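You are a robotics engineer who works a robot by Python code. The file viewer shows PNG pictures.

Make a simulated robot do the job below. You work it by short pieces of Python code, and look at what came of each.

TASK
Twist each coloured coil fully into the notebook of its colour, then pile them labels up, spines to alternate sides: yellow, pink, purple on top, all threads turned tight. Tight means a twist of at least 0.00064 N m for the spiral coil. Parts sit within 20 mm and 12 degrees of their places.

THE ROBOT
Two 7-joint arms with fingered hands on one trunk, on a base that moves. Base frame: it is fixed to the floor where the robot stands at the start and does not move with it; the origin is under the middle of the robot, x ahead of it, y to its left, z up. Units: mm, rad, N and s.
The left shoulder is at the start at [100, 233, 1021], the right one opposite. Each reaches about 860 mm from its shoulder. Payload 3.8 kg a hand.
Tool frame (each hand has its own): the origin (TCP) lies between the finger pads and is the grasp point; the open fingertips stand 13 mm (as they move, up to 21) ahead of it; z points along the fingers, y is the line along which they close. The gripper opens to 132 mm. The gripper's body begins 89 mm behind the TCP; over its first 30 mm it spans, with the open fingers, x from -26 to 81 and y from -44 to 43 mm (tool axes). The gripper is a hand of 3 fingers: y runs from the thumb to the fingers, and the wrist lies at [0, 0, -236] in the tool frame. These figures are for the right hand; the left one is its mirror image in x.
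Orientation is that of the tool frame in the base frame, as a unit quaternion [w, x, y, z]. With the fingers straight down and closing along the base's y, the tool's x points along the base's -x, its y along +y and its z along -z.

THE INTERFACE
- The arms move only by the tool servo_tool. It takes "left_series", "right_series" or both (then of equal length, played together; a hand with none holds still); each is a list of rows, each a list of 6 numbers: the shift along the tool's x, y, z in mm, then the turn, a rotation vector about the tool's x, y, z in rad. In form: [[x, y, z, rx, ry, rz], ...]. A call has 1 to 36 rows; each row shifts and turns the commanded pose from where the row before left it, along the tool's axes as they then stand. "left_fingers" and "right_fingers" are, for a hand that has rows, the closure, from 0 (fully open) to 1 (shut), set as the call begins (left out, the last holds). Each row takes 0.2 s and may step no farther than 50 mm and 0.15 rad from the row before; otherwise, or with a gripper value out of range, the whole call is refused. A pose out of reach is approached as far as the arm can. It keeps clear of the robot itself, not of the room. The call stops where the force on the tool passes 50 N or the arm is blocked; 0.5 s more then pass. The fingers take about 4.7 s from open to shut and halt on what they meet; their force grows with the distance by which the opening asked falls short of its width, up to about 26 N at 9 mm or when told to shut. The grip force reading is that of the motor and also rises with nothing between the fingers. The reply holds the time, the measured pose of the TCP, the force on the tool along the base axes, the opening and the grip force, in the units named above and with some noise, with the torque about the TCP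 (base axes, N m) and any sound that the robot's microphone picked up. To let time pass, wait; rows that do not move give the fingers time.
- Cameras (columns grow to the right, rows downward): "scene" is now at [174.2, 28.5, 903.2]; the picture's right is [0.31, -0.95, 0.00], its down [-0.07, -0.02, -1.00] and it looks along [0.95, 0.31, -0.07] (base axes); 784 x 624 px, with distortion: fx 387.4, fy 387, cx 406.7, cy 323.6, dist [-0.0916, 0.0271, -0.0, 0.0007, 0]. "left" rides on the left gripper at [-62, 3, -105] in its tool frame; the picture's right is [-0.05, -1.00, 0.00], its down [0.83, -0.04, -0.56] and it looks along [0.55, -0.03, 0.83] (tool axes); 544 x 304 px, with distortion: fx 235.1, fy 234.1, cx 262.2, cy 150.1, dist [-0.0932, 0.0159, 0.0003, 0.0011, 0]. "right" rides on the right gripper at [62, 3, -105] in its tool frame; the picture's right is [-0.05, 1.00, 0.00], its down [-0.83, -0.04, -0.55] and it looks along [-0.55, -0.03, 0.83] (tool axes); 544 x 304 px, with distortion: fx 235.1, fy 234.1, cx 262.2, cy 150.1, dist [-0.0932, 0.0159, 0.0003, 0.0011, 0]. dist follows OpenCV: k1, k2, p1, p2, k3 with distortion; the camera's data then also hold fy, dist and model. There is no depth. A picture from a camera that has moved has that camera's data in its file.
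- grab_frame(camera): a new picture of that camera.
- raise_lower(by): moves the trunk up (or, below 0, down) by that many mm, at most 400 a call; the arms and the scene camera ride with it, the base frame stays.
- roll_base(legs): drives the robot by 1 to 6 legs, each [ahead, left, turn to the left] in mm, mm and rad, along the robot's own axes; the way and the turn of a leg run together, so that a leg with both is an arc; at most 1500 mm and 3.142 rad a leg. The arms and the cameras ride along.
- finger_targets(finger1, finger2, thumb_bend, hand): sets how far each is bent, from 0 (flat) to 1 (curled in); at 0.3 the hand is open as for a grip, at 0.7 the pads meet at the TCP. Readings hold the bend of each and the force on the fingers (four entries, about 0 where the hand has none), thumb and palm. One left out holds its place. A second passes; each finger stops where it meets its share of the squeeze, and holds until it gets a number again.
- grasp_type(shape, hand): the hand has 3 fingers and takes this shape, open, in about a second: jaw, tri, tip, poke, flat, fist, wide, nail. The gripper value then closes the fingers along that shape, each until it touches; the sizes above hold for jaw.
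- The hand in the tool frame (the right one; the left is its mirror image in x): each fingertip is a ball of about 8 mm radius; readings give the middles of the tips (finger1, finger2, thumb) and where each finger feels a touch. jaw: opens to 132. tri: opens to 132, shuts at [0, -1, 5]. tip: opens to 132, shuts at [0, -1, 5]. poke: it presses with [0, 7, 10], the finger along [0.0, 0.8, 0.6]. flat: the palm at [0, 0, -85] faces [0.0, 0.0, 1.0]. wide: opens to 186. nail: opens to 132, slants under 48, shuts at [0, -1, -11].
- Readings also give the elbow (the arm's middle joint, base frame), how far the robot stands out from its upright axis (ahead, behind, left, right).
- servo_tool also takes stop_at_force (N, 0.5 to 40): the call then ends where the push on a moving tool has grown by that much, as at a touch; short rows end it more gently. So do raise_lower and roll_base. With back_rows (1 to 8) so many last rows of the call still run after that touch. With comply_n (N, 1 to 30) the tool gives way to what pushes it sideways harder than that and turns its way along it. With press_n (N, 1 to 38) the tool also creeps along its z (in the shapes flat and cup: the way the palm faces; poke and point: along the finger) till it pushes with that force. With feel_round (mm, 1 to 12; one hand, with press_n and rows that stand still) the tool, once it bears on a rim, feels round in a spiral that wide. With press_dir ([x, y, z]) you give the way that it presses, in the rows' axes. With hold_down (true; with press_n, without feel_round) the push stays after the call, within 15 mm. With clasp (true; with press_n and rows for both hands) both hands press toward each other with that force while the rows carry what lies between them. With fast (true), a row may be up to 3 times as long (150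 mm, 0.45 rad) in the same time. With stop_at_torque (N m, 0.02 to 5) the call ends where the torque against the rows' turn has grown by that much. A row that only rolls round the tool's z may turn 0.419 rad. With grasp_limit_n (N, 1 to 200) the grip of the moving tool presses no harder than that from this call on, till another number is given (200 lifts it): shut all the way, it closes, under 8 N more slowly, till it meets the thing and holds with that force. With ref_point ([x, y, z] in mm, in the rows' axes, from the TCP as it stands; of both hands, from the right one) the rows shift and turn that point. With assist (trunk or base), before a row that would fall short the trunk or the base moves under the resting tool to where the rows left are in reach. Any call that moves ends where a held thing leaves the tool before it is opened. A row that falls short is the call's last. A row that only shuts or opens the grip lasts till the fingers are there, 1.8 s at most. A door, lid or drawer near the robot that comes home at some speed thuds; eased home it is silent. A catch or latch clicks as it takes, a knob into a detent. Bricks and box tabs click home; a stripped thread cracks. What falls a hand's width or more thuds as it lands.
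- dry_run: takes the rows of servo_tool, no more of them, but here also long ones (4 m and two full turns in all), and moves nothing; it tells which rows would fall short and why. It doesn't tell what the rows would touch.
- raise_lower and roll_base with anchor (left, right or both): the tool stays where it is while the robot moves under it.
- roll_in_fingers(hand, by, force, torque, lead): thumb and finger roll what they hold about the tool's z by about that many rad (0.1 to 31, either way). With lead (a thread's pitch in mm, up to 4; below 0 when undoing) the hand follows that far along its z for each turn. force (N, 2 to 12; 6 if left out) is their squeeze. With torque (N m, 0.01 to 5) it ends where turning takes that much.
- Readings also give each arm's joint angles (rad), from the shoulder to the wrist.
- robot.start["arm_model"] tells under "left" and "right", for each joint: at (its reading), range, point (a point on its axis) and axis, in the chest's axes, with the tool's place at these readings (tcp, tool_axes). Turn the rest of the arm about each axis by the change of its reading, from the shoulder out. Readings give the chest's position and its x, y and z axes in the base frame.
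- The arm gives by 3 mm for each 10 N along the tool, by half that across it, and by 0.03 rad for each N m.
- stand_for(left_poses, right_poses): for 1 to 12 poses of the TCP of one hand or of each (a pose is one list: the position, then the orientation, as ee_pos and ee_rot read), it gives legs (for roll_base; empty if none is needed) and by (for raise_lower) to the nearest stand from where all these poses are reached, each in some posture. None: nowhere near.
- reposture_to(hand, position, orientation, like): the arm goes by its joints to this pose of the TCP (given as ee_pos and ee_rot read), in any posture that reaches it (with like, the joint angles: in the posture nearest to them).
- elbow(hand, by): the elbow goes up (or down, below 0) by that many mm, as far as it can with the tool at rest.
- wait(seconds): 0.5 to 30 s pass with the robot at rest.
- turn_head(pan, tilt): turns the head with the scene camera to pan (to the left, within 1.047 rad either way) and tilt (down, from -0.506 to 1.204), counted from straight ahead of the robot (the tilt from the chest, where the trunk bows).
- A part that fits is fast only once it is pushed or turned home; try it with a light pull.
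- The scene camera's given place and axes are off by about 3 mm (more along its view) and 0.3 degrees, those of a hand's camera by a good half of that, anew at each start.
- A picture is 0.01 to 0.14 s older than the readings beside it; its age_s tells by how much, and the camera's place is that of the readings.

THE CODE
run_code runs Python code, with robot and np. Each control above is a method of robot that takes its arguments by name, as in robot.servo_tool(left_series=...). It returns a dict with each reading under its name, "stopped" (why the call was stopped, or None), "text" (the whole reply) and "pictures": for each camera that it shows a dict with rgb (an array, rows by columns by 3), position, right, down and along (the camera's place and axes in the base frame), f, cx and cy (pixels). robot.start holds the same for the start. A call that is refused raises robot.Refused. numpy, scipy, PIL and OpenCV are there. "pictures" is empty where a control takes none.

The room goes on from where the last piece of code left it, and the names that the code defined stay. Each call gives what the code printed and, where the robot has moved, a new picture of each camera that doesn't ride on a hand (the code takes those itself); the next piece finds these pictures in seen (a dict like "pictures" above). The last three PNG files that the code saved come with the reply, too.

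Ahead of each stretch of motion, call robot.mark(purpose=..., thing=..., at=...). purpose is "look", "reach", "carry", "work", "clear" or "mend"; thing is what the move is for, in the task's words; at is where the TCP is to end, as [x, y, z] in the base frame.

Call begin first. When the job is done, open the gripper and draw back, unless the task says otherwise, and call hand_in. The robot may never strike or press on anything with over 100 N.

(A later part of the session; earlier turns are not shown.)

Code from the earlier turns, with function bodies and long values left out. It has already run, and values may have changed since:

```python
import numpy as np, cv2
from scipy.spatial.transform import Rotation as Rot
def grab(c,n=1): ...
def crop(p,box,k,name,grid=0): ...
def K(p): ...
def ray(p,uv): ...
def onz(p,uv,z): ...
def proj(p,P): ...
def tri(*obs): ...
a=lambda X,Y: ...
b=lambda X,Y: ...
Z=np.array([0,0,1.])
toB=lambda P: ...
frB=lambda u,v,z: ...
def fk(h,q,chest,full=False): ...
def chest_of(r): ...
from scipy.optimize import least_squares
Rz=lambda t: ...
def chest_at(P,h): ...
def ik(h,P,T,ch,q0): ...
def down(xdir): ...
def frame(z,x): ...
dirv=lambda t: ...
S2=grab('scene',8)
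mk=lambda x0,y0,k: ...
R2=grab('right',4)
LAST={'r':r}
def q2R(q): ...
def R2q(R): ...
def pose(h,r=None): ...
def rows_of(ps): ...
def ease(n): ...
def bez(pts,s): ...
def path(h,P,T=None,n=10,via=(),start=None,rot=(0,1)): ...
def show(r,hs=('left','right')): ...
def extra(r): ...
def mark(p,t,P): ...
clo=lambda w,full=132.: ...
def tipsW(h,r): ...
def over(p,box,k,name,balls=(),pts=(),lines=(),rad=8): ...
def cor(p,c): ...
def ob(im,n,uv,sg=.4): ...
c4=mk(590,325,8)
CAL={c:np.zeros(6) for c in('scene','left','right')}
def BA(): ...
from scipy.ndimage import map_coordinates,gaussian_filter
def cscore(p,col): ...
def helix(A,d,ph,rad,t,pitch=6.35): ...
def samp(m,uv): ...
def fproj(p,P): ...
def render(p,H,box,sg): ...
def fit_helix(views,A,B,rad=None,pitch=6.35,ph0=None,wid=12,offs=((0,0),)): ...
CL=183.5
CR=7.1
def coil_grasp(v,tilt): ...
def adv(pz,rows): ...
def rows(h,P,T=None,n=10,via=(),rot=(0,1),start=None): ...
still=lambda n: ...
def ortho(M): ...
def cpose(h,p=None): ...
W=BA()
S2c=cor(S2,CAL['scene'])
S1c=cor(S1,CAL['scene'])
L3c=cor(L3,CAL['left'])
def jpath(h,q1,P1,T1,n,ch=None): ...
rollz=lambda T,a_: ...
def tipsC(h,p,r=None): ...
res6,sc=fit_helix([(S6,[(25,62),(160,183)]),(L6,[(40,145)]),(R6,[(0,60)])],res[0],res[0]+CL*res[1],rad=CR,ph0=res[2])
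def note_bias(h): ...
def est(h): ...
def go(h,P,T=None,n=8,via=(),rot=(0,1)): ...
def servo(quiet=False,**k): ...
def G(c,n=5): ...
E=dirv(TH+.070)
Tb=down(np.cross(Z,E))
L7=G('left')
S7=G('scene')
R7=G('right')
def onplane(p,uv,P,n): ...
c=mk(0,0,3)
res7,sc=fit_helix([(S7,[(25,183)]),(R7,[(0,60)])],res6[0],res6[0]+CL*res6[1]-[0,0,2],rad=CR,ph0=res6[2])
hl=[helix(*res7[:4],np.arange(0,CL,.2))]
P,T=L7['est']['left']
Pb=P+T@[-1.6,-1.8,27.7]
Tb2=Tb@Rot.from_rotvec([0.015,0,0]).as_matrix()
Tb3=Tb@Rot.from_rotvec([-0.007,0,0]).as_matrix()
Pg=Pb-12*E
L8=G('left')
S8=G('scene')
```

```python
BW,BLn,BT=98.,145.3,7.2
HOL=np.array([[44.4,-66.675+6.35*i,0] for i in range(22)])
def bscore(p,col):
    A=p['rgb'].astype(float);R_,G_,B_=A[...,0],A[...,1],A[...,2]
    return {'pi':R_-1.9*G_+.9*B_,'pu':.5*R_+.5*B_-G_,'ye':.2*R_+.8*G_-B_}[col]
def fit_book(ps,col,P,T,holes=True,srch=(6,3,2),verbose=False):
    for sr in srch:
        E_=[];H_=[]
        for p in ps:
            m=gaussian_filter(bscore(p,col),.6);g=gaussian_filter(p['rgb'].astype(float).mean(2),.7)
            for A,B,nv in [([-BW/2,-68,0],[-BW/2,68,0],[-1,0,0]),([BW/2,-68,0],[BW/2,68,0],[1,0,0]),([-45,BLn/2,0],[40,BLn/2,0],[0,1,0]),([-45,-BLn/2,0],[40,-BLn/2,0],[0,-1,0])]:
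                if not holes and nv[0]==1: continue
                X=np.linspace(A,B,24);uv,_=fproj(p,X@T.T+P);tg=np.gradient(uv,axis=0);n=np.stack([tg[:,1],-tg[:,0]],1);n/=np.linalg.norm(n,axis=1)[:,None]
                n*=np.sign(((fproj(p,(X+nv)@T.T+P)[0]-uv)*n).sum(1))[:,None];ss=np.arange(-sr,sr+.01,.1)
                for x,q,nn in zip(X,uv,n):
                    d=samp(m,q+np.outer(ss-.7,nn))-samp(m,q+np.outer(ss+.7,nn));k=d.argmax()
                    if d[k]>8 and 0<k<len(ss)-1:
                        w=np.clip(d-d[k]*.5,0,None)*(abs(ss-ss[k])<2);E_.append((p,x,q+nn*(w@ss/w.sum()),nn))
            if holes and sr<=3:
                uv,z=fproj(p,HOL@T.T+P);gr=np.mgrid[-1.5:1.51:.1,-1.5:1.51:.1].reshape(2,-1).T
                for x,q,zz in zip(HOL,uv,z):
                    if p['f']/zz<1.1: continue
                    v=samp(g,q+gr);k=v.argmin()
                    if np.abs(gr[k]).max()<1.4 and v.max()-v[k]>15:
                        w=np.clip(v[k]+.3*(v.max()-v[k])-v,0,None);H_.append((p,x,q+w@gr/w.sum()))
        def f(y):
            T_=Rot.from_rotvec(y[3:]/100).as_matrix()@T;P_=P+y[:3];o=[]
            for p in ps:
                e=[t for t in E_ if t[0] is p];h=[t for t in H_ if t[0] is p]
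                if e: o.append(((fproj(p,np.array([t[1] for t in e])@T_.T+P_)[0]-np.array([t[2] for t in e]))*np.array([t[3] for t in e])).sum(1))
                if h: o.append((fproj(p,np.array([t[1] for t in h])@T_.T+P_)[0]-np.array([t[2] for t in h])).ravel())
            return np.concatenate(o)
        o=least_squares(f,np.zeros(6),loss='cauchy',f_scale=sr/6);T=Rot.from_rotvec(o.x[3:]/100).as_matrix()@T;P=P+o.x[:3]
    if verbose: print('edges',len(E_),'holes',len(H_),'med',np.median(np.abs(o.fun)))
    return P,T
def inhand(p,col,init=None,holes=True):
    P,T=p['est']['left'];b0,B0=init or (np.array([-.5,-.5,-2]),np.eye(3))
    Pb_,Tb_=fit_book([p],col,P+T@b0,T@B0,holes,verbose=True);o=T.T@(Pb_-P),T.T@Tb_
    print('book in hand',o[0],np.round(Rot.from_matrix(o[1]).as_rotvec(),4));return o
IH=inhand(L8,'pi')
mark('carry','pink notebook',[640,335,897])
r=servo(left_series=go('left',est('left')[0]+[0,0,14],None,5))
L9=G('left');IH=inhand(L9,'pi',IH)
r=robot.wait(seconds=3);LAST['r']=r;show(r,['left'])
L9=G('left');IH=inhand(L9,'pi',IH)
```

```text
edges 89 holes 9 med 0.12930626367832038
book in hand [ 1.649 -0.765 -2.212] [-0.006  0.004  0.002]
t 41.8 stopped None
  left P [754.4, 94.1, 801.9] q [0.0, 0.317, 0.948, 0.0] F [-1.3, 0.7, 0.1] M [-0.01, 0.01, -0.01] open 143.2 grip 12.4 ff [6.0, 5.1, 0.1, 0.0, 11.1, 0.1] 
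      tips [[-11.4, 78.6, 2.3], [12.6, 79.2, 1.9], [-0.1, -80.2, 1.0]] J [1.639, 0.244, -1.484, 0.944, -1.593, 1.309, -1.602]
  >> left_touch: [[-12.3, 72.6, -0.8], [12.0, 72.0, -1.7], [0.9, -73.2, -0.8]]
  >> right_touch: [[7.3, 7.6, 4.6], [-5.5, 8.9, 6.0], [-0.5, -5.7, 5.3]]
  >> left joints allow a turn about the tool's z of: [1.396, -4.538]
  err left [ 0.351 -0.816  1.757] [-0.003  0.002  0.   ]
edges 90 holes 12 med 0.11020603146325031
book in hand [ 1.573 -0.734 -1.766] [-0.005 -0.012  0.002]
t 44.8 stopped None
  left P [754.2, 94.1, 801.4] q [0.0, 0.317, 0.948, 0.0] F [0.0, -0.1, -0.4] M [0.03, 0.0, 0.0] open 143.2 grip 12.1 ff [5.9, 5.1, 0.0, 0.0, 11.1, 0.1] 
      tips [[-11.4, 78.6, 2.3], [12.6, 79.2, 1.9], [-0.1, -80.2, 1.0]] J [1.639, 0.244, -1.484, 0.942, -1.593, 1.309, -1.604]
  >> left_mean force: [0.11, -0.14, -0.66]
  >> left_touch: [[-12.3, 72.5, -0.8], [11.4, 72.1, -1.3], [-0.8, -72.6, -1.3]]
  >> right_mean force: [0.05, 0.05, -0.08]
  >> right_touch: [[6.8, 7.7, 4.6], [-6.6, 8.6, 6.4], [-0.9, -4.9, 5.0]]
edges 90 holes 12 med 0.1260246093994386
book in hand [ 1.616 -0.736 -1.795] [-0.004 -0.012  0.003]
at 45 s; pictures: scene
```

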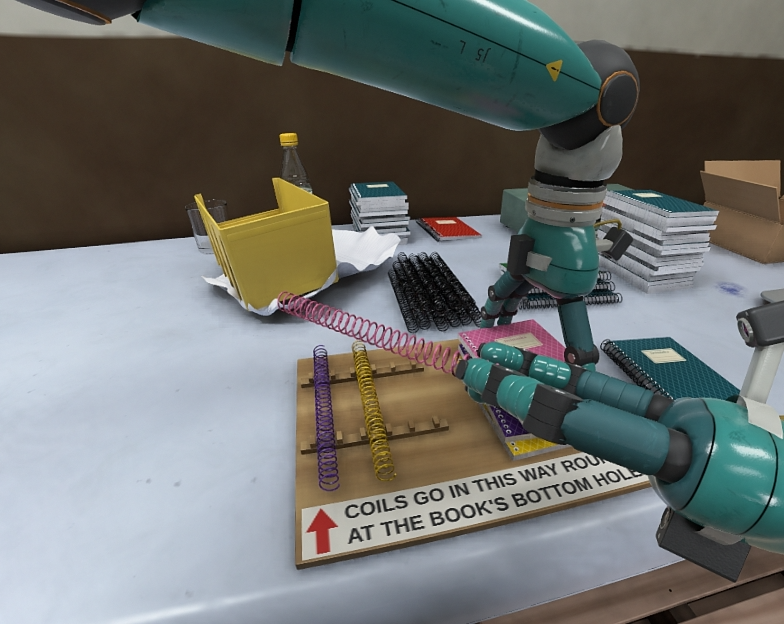

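```python
R2c=cor(R2,CAL['right'])
gFR,gBR=W['gFR'],W['gBR'];ey=(gBR-gFR)/np.linalg.norm(gBR-gFR);ex=np.cross(Z,ey);print(gFR,gBR,np.linalg.norm(gBR-gFR))
A=gFR+ex*100;A[2]=768
resg,sc=fit_helix([(S2c,[(5,140)]),(R2c,[(5,140)]),(S1c,[(5,140)])],A,A+145*ey,offs=[(i,j) for i in(-2,0,2) for j in(-2,0,2)]);print(resg,sc)
for t in(0,145): X=resg[0]+t*resg[1];print((X-gFR)@ex,X[2])
for uv in [(828,756),(190,152),(822,795)]:
    X=onz(S2c,c4(*uv),771.3);print((X-gFR)@ex,(X-gFR)@ey)
for uv in [(1440,707),(638,98)]:
    X=onz(S2c,c4(*uv),767.2);print((X-gFR)@ex,(X-gFR)@ey)
hl=[helix(*resg[:4],np.arange(0,145,.2))]
over(S2c,(590,325,720,445),10,'a.png',lines=hl);over(L3c,(480,130,544,210),12,'b.png',lines=hl)
crop(S2,(495,250,630,315),10,'c.png')
```

```text
[ 862.21  -129.05   767.141] [963.149 -25.444 767.33 ] 144.64835863503
(array([790.724, -59.405, 768.136]), array([0.697, 0.717, 0.003]), 2.926187691873352, 6.628868136596221, 6.35) [0.689 0.737 0.826]
99.80292533582276 768.1361087835338
100.0601220122878 768.5471350609943
92.19113327483393 5.7607321161913925
90.95035922500892 139.03604399955762
98.07962381581792 0.3210794236941697
-0.13459996616522746 -0.17541760218416577
-0.09336511433607286 144.52911318188995
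at 45 s; pictures: a.png, b.png, c.png
```

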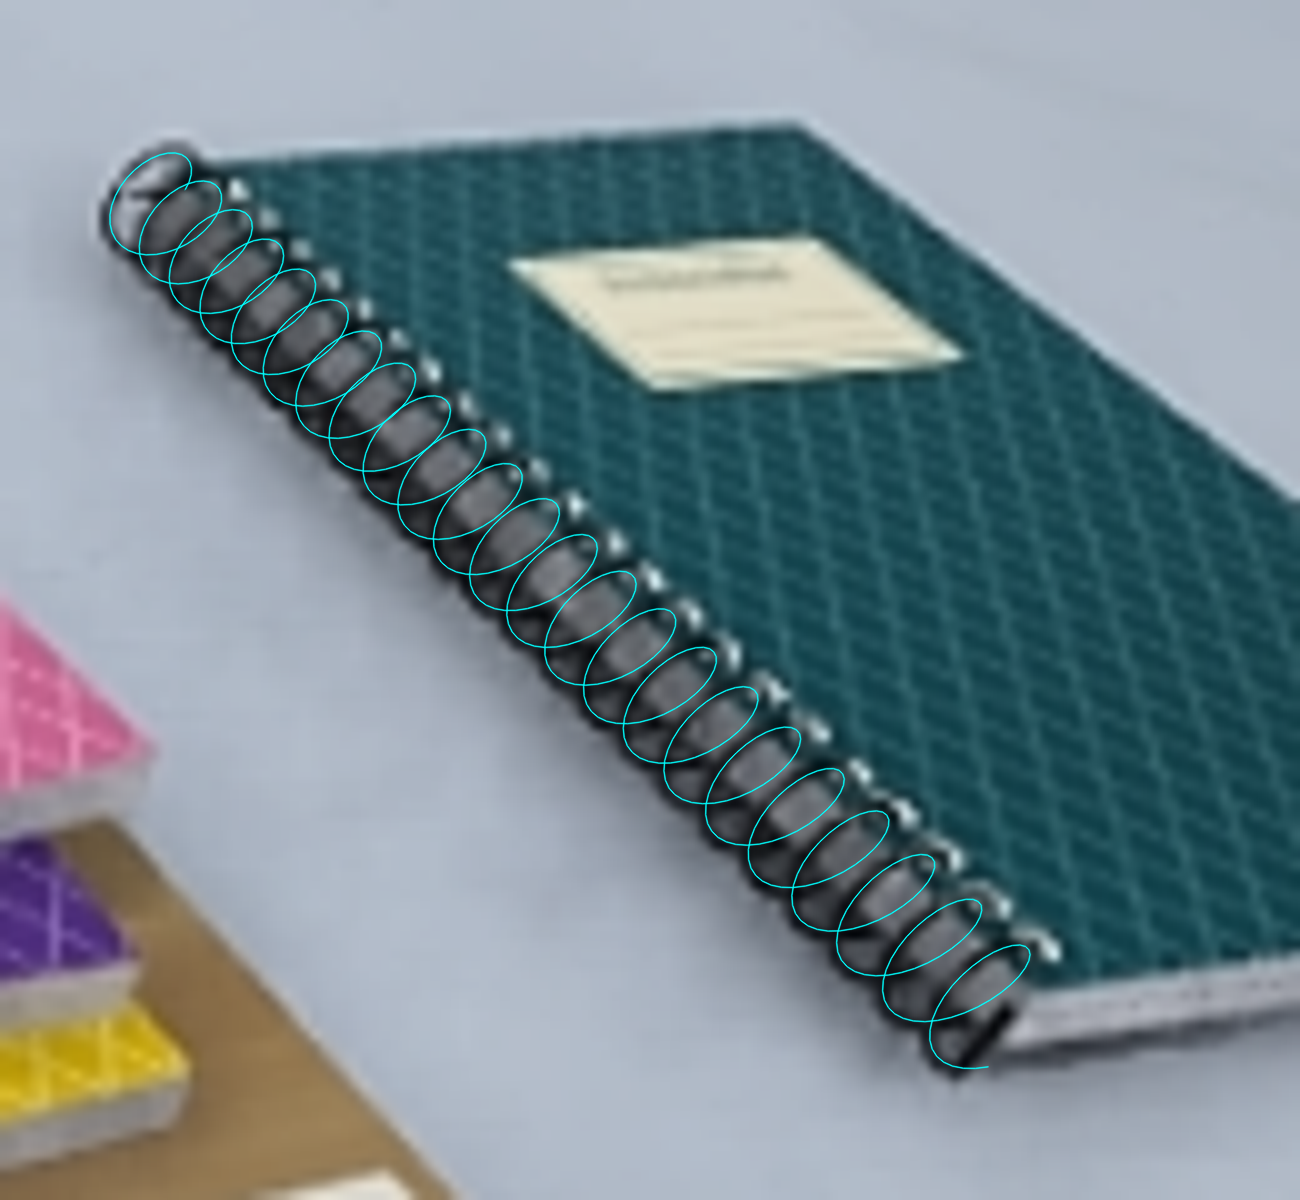

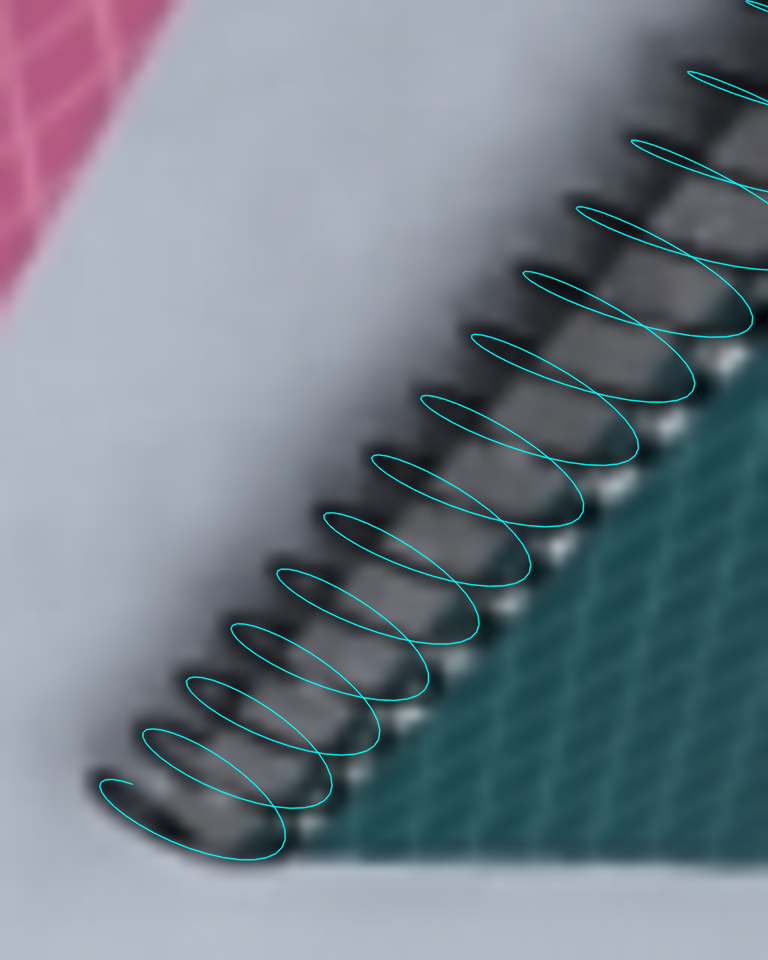

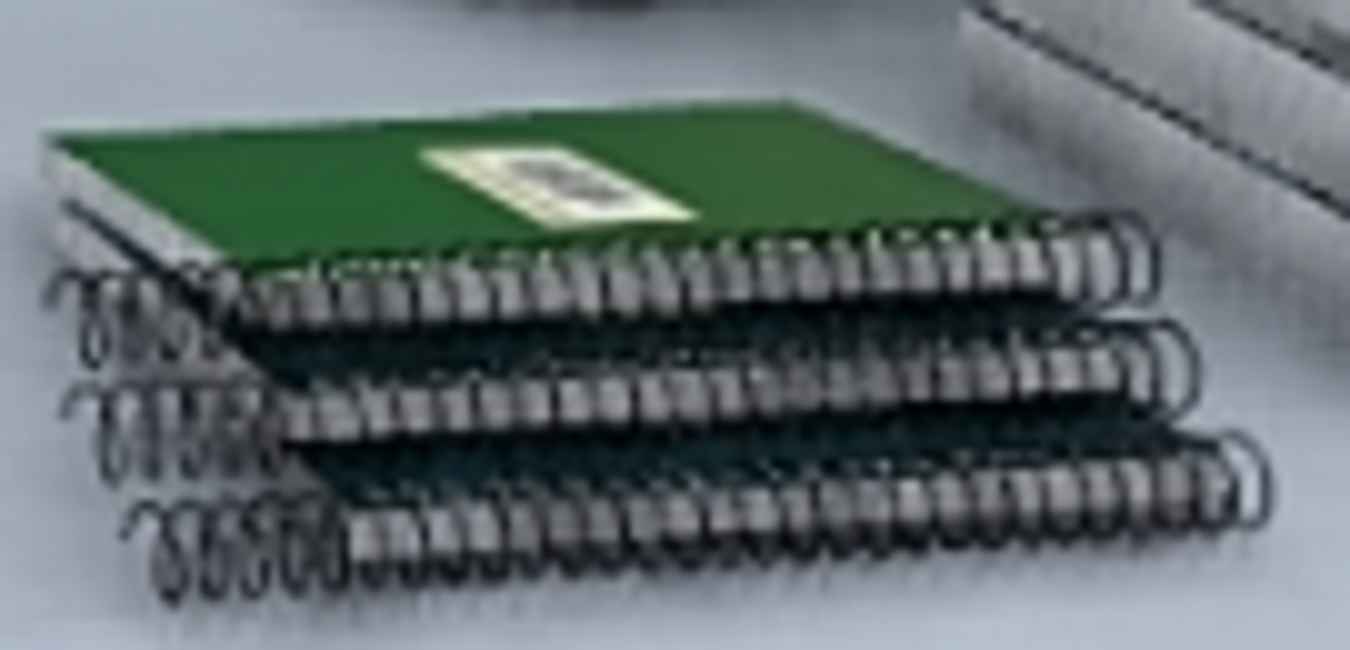

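```python
for u,v in [((185,208),(222,233)),((218,274),(248,310)),((268,183),(329,202)),((127,192),(196,195))]: print(tri((S1c,u),(S2c,v)))
SOCK=np.array([51.,-BLn/2,3.6])
def book_to(nose,d,gap,IH):
    d=d/np.linalg.norm(d);x=np.cross(Z,d);x/=np.linalg.norm(x);B=np.stack([x,d,np.cross(x,d)],1);b0=nose+gap*d-B@SOCK
    T=B@IH[1].T;return b0-T@IH[0],T
nose=res7[0]+CL*res7[1];P1,T1=book_to(nose,res7[1],8,IH);print(nose,P1)
P0_=est('left')[0];lr=go('left',P1,T1,18,via=[P0_+[0,30,90],P1+[70,-10,0]])
for i in range(0,19,2):
    P,T=adv(est('left'),lr[:i]);print(P,P+T@[50,-73,0],P+T@[-50,73,0])
print(robot.dry_run(left_series=lr)['text'])
```

```text
(array([670.291, 484.545, 890.701]), [4.03, 4.03])
(array([660.581, 445.853, 791.767]), [1.43, 1.43])
(array([802.813, 420.748, 906.277]), [0.2, 0.2])
(array([744.955, 684.231, 896.374]), [0.22, 0.22])
[588.333 253.227 895.17 ] [636.969 337.037 896.801]
[754.302  95.329 801.296] [670.39   67.262 801.386] [838.214 123.396 801.205]
[754.073  99.763 811.759] [670.983  69.35  811.894] [837.164 130.176 811.624]
[751.28  118.705 835.915] [670.704  82.149 836.168] [831.857 155.262 835.661]
[743.172 155.062 859.805] [666.529 110.85  860.207] [819.815 199.274 859.402]
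[730.108 200.074 876.718] [658.211 148.504 877.265] [802.005 251.644 876.17 ]
[712.606 246.991 887.521] [646.159 188.567 888.205] [779.054 305.414 886.836]
[691.09  289.588 893.567] [630.744 224.883 894.379] [751.437 354.292 892.755]
[666.438 321.217 896.185] [612.665 250.956 897.113] [720.211 391.478 895.258]
[645.311 334.921 896.769] [596.958 260.827 897.778] [693.664 409.015 895.76 ]
[636.969 337.037 896.801] [590.717 261.614 897.839] [683.222 412.46  895.763]
every row is in reach
left fingertips at the last pose, as now bent (base frame): [[644.0, 415.0, 894.0], [620.0, 414.0, 894.0], [641.0, 256.0, 896.0]]
at 45 s; pictures: scene
```

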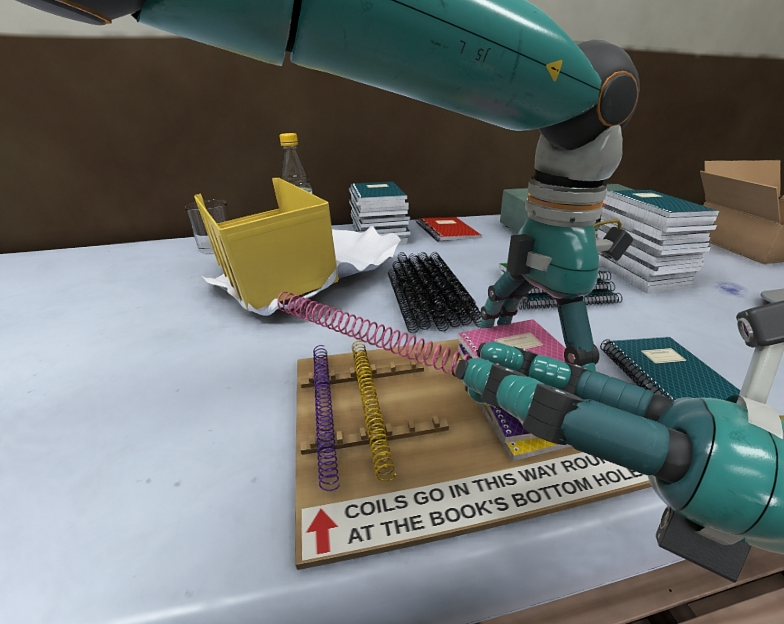

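```python
mark('carry','pink notebook',P1)
r=servo(left_series=lr)
def measure(col,res,rgS=[(25,183)],rgL=[(120,183)],useR=True,pics=True,holes=True,ph0='same'):
    global Lm,Sm,Rm,IH,BK
    Lm=G('left');Sm=G('scene');Rm=G('right')
    IH=inhand(Lm,col,IH,holes);P,T=Lm['est']['left'];BK=(P+T@IH[0],T@IH[1])
    vs=[(Sm,rgS),(Lm,rgL)]+([(Rm,[(0,60)])] if useR else [])
    res,sc=fit_helix(vs,res[0],res[0]+CL*res[1],rad=CR,ph0=res[2] if ph0=='same' else ph0)
    nose=res[0]+CL*res[1]
    print('coil',res[0],np.round(res[1],4),'ph',round(res[2],2),sc)
    print('nose-sock (book frame)',BK[1].T@(nose-BK[0])-SOCK,'tail',BK[1].T@(res[0]-BK[0])-SOCK)
    P,T=Rm['est']['right'];print('coil in right',T.T@(res[0]-P),T.T@res[1])
    if pics:
        hl=[helix(*res[:4],np.arange(0,CL,.2))];hp=HOL@BK[1].T+BK[0]
        bx=[np.array([[49,72.6,z],[49,0,z],[49,-72.6,z],[0,-72.6,z],[-49,-72.6,z]])@BK[1].T+BK[0] for z in(0,BT)]
        for p,nm,w,h_,k in((Sm,'a.png',70,40,10),(Lm,'b.png',90,45,8),(Rm,'c.png',60,45,9)):
            u,v=proj(p,BK[0]+BK[1]@SOCK)[0].astype(int);over(p,(u-w,v-h_,u+w,v+h_),k,nm,lines=(hl+bx) if pics==1 else [],pts=hp if pics==1 else [])
    return res
res=measure('pi',res7)
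bs=fit_book([Sm],'pi',*BK,verbose=True);print('book by scene - by left at sock',BK[1].T@(bs[0]+bs[1]@SOCK-BK[0])-SOCK)
```

```text
t 48.7 stopped None
  left P [636.5, 335.3, 895.1] q [-0.004, -0.025, 1.0, -0.002] F [0.7, -0.4, -0.9] M [0.01, 0.0, 0.03] open 143.5 grip 12.1 ff [6.5, 5.1, 0.0, 0.0, 11.6, 0.0] 
      tips [[-12.2, 78.2, 2.6], [12.6, 79.2, 1.9], [0.1, -79.4, 2.3]] J [1.609, 1.047, -1.435, 1.567, -1.497, 1.372, -1.089]
  >> left_touch: [[-10.9, 72.3, -0.8], [12.1, 72.0, -1.3], [0.0, -72.6, -0.5]]
  >> right_touch: [[7.6, 8.1, 4.3], [-6.4, 8.3, 5.4], [-1.2, -5.4, 3.6]]
  >> left joints allow a turn about the tool's z of: [1.92, -4.014]
  err left [ 0.523 -0.728 -1.141] [-0.001 -0.001 -0.002]
edges 90 holes 16 med 0.1266879017297452
book in hand [ 1.558 -0.56  -1.893] [-0.006  0.004  0.001]
coil [597.42   69.952 895.318] [-0.061  0.998  0.007] ph 0.89 [0.708 0.28  0.603]
nose-sock (book frame) [ 1.395 -7.477 -0.763] tail [  -0.658 -190.963    0.264]
coil in right [-0.456  3.295 -7.355] [-0.018 -0.004  1.   ]
edges 86 holes 8 med 0.13132469216206163
book by scene - by left at sock [0.035 0.767 1.695]
at 49 s; pictures: scene, a.png, b.png, c.png
```

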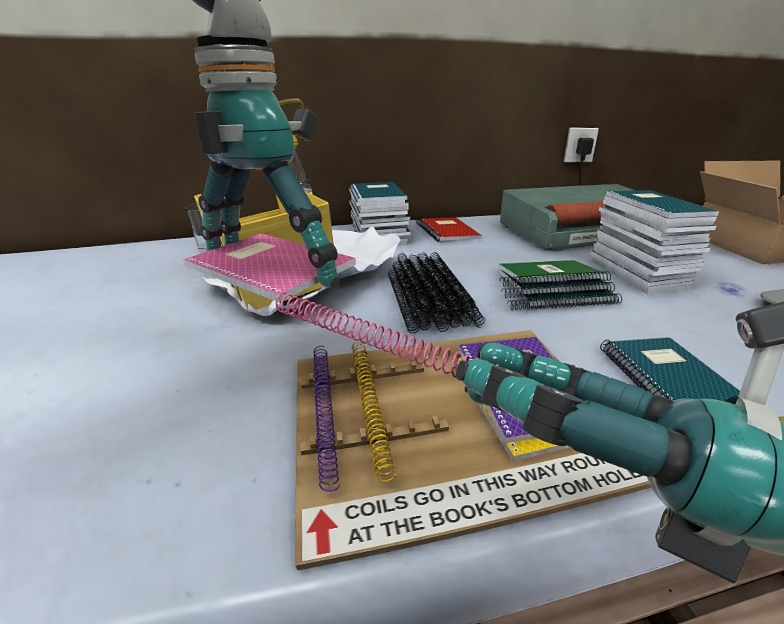

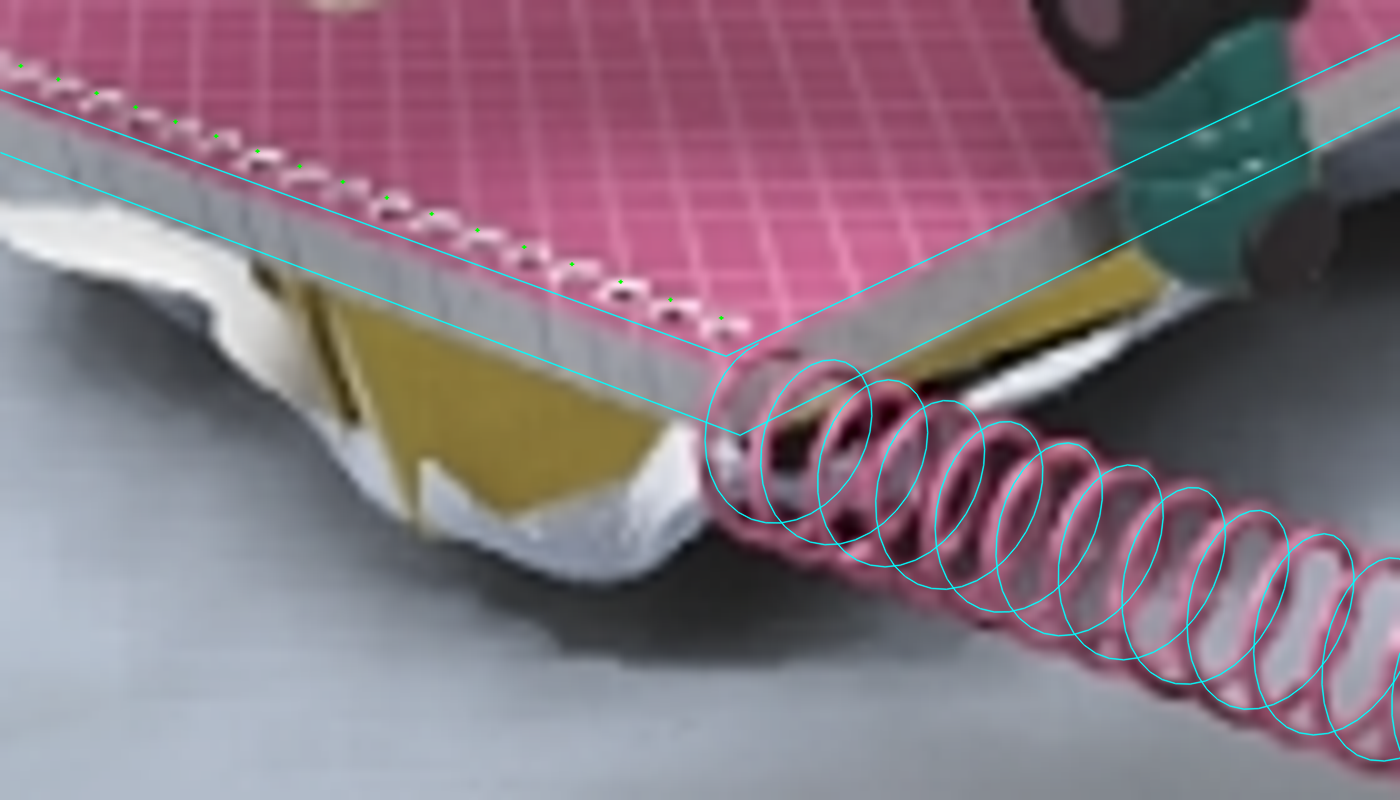

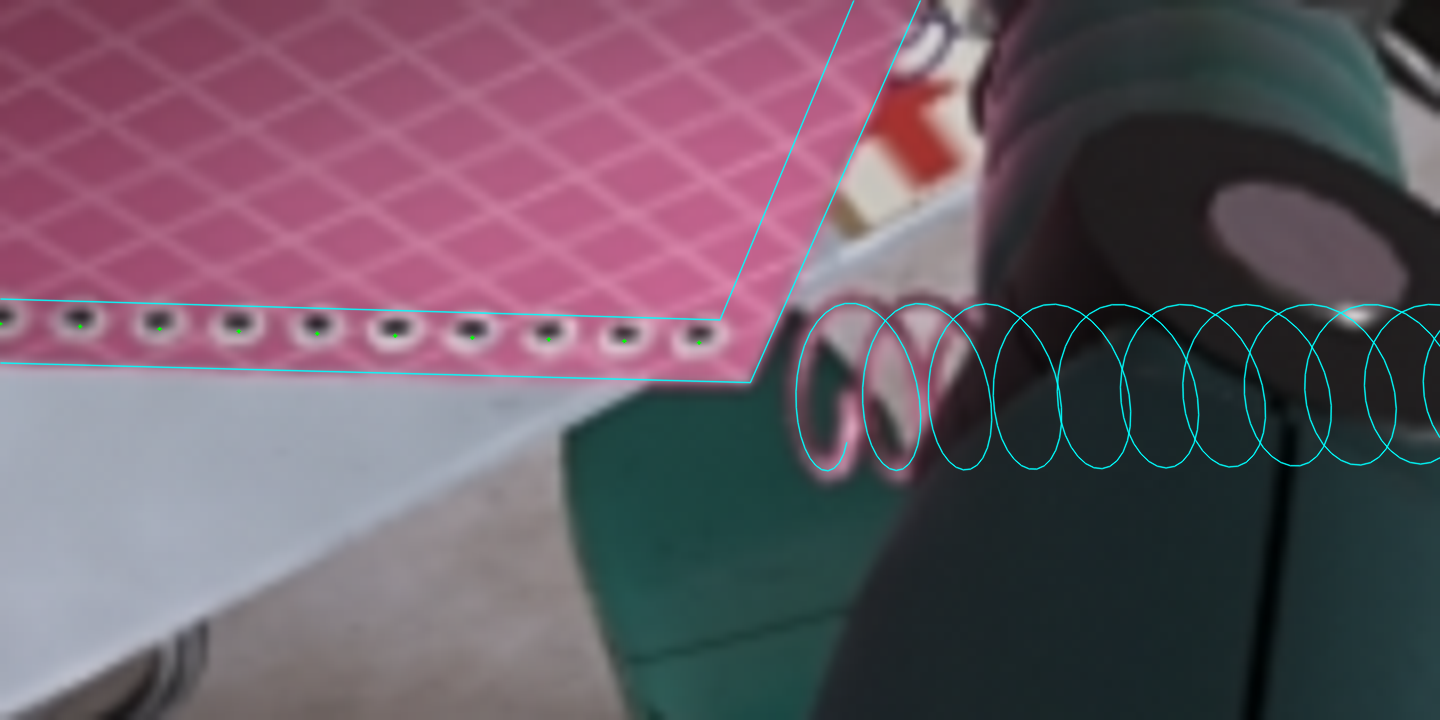

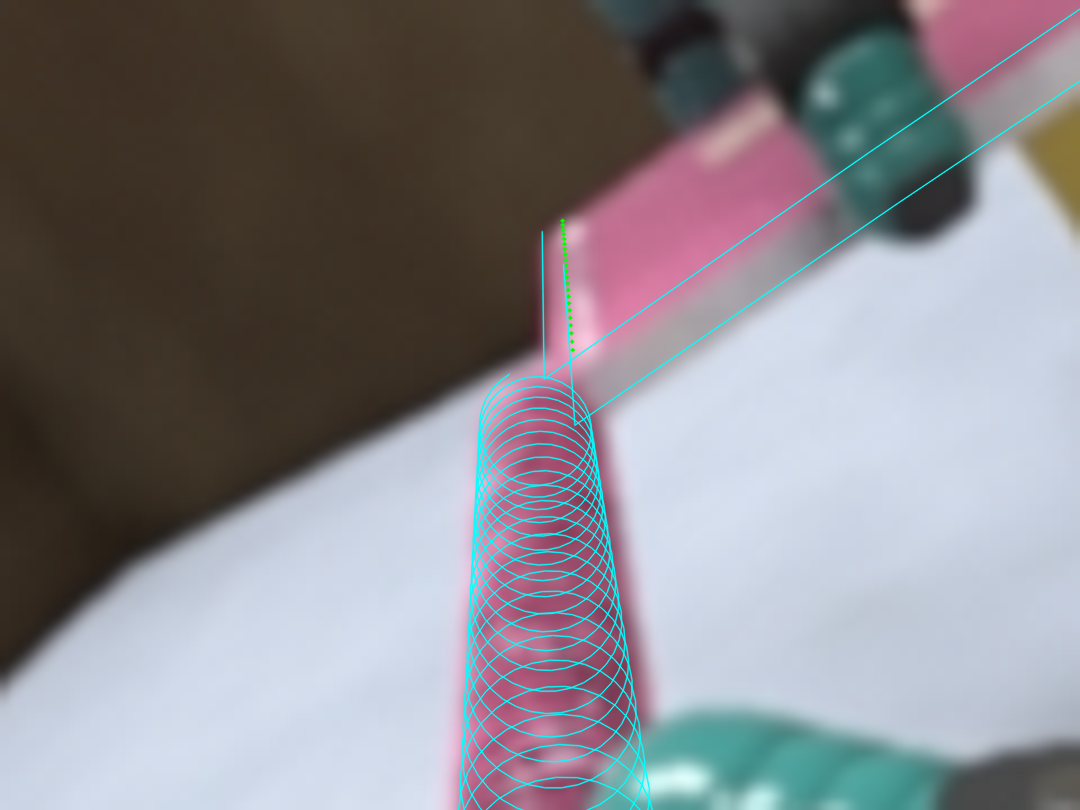

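```python
P,T=est('right');B=BK[1]
def wrows(h,steps):
    T=est(h)[1];return [[*map(float,T.T@np.array(s_)),0.,0.,0.] for s_ in steps]
mark('work','pink coil',P+B@[-1.3,14,1])
r=servo(right_series=wrows('right',[B@[-.65,2.5,.5]]*2+[B@[0,.75,0]]*12),stop_at_force=2.0)
show(r,['left'])
P2,T2=est('right');print(B.T@(P2-P))
def carry_res(res,pa,pb):
    M=pb[1]@pa[1].T;d=M@res[1];e1=lambda d:(Z-d*(d@Z))/np.linalg.norm(Z-d*(d@Z))
    v=M@(np.cos(res[2])*e1(res[1])+np.sin(res[2])*np.cross(res[1],e1(res[1])))
    return (pb[0]+M@(res[0]-pa[0]),d,float(np.arctan2(v@np.cross(d,e1(d)),v@e1(d))),CR,6.35)
res=measure('pi',carry_res(res,(P,T),(P2,T2)),rgL=[(168,176)],pics=2)
```

```text
t 51.8 stopped None
  right P [595.9, 88.9, 898.0] q [0.634, -0.605, -0.352, -0.329] F [-0.5, -0.9, -0.1] M [-0.04, -0.01, 0.0] open 5.7 grip 3.4 ff [2.3, 2.3, 0.0, 0.0, 4.2, 0.0] 
      tips [[11.6, 13.4, 6.6], [-12.3, 12.4, 6.2], [-0.1, -11.5, 3.6]] J [0.169, 0.41, -0.389, 2.005, -1.456, 0.651, -2.26]
  >> left_touch: [[-11.4, 71.9, -1.0], [12.0, 72.4, -2.5], [-0.2, -73.4, -0.2]]
  >> right_touch: [[7.7, 7.7, 4.5], [-5.7, 8.3, 5.6], [-1.1, -5.3, 4.3]]
  >> right joints allow a turn about the tool's z of: [6.283, -0.698]
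  err right [ 0.994 -1.286 -0.591] [-0.005 -0.003 -0.001]
t 51.8 stopped None
  left P [636.8, 335.7, 895.2] q [-0.004, -0.027, 1.0, -0.003] F [0.3, 2.0, 0.2] M [-0.04, 0.0, 0.12] open 143.5 grip 11.7 ff [6.6, 5.4, 0.0, 0.0, 10.8, 0.0] 
      tips [[-12.2, 78.2, 2.6], [12.6, 79.2, 1.9], [0.1, -79.4, 2.3]] J [1.609, 1.045, -1.435, 1.562, -1.496, 1.372, -1.089]
  >> left_touch: [[-11.4, 71.9, -1.0], [12.0, 72.4, -2.5], [-0.2, -73.4, -0.2]]
  >> right_touch: [[7.7, 7.7, 4.5], [-5.7, 8.3, 5.6], [-1.1, -5.3, 4.3]]
  >> right joints allow a turn about the tool's z of: [6.283, -0.698]
[-1.517 13.64   0.781]
edges 89 holes 16 med 0.1204603685401631
book in hand [ 1.41  -0.388 -1.951] [-0.004  0.019 -0.002]
coil [598.632  83.671 894.939] [-0.057  0.998  0.002] ph 1.88 [0.583 0.259 0.611]
nose-sock (book frame) [-0.754  6.312  1.646] tail [  -1.043 -177.185    2.588]
coil in right [ 0.086  3.409 -7.345] [-0.02   0.002  1.   ]
at 52 s; pictures: scene, a.png, b.png, c.png
```

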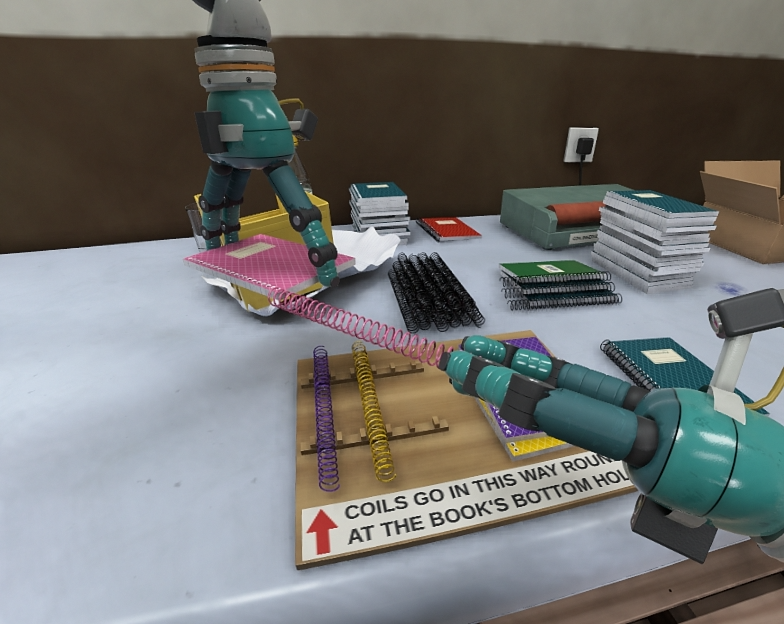

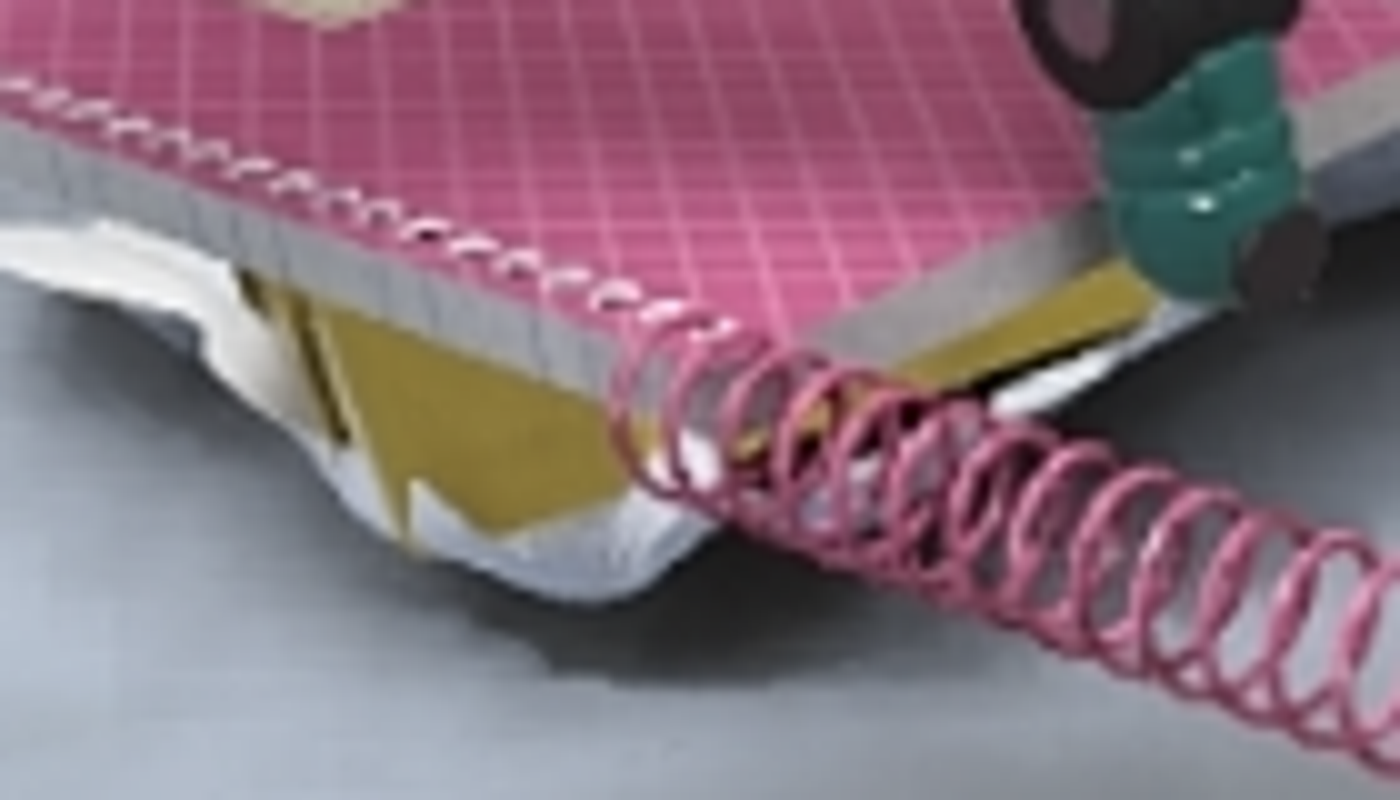

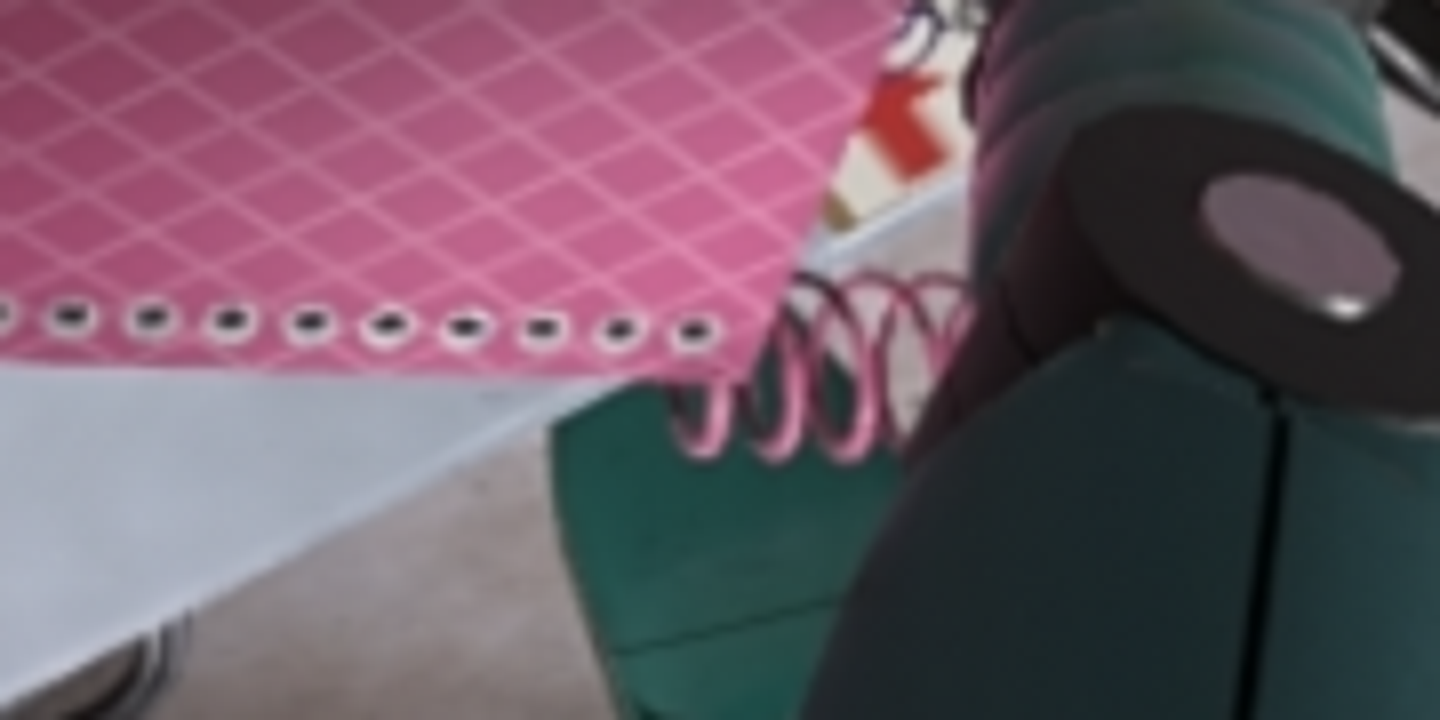

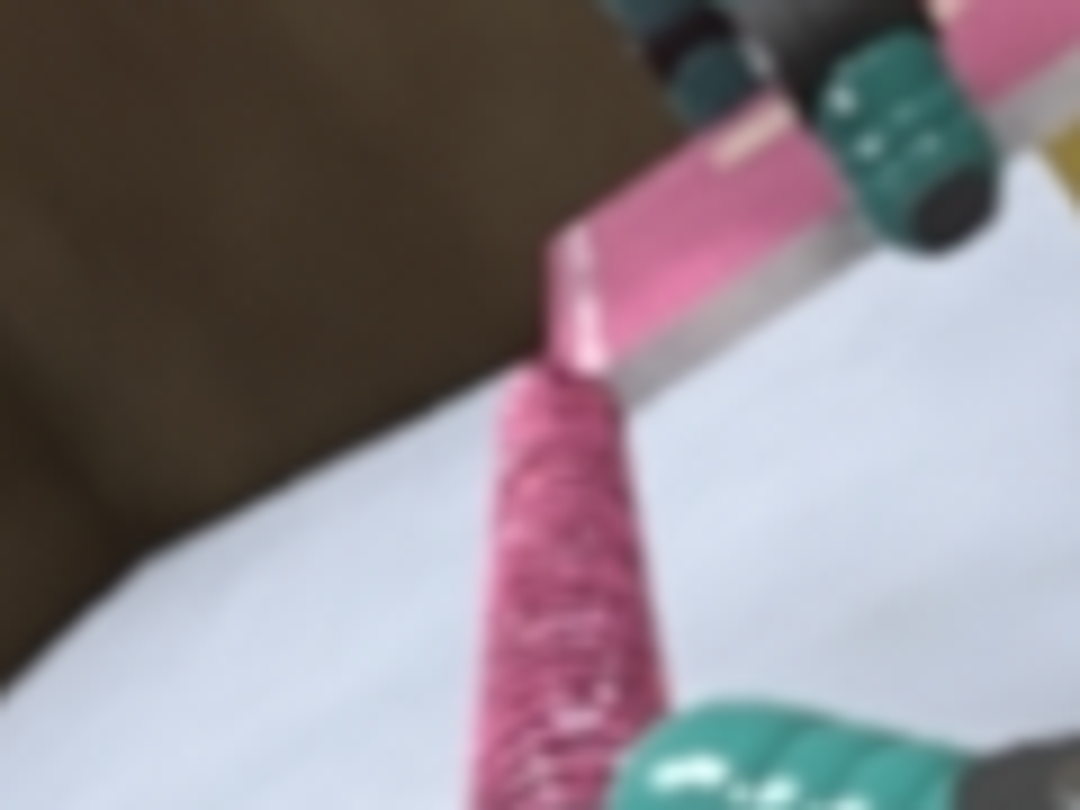

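```python
LEAD=6.35
def twist_rows(ang,n,d=(0,0,1),lead=LEAD):
    d=np.array(d,float);d/=np.linalg.norm(d);t=(np.arange(n)+.5)/n;v=np.minimum(1,np.minimum(t,1-t)*n/1.5);v=v/v.sum()*ang
    return [[*map(float,d*a_*lead/(2*np.pi)),*map(float,d*a_)] for a_ in v]
pa=est('right');d=pa[1].T@res[1]
tr=twist_rows(6.0,22,d)
print(robot.dry_run(right_series=tr)['text'])
r=servo(right_series=tr+still(3),ref_point=[-.15,3.3,4],fast=True);show(r,['left'])
res=measure('pi',carry_res(res,pa,est('right')),rgL=[(163,170)],pics=2,ph0=None)
```

```text
every row is in reach
right fingertips at the last pose, as now bent (base frame): [[610.0, 103.0, 906.0], [603.0, 103.0, 883.0], [583.0, 100.0, 901.0]]
t 57.2 stopped None
  right P [593.6, 96.0, 897.0] q [0.586, -0.546, -0.433, -0.413] F [-1.2, -1.5, -0.4] M [-0.01, -0.01, 0.0] open 5.1 grip 3.8 ff [3.0, 2.0, 0.1, 0.1, 3.9, 0.0] 
      tips [[11.8, 12.4, 6.4], [-12.3, 12.4, 6.2], [0.3, -12.4, 4.8]] J [0.565, 0.871, -0.991, 2.012, 0.307, 0.182, 2.279]
  >> left_mean force: [0.69, 1.9, -0.97]
  >> left_touch: [[-10.9, 72.0, 0.8], [11.4, 72.0, -1.3], [0.3, -72.6, 0.6]]
  >> right_mean force: [-0.43, -1.88, 0.13]
  >> right_touch: [[7.2, 8.5, 5.3], [-5.9, 9.1, 6.2], [-1.2, -5.1, 5.3]]
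  >> right joints allow a turn about the tool's z of: [1.571, -6.283]
  err right [-0.953 -0.239 -1.636] [0.001 0.001 0.002]
t 57.2 stopped None
  left P [637.3, 335.4, 895.1] q [-0.004, -0.026, 1.0, -0.002] F [0.5, 3.0, -0.3] M [-0.04, 0.03, 0.04] open 140.4 grip 12.3 ff [5.9, 5.9, 0.0, 0.1, 10.2, 0.1] 
      tips [[-12.3, 79.0, 3.3], [12.6, 79.2, 1.9], [-0.2, -79.3, 1.8]] J [1.611, 1.047, -1.433, 1.564, -1.496, 1.374, -1.091]
  >> left_mean force: [0.69, 1.9, -0.97]
  >> left_touch: [[-10.9, 72.0, 0.8], [11.4, 72.0, -1.3], [0.3, -72.6, 0.6]]
  >> right_mean force: [-0.43, -1.88, 0.13]
  >> right_touch: [[7.2, 8.5, 5.3], [-5.9, 9.1, 6.2], [-1.2, -5.1, 5.3]]
  >> right joints allow a turn about the tool's z of: [1.571, -6.283]
edges 89 holes 18 med 0.12808113463084783
book in hand [ 1.441 -0.428 -0.969] [ 0.002  0.034 -0.001]
coil [598.13   89.484 895.316] [-0.054  0.998  0.017] ph 1.59 [0.539 0.527 0.597]
nose-sock (book frame) [-1.264 11.987 -1.374] tail [  -1.799 -171.46     3.024]
coil in right [-0.458  3.124 -7.355] [-0.01   0.004  1.   ]
at 57 s; pictures: scene, a.png, b.png, c.png
```

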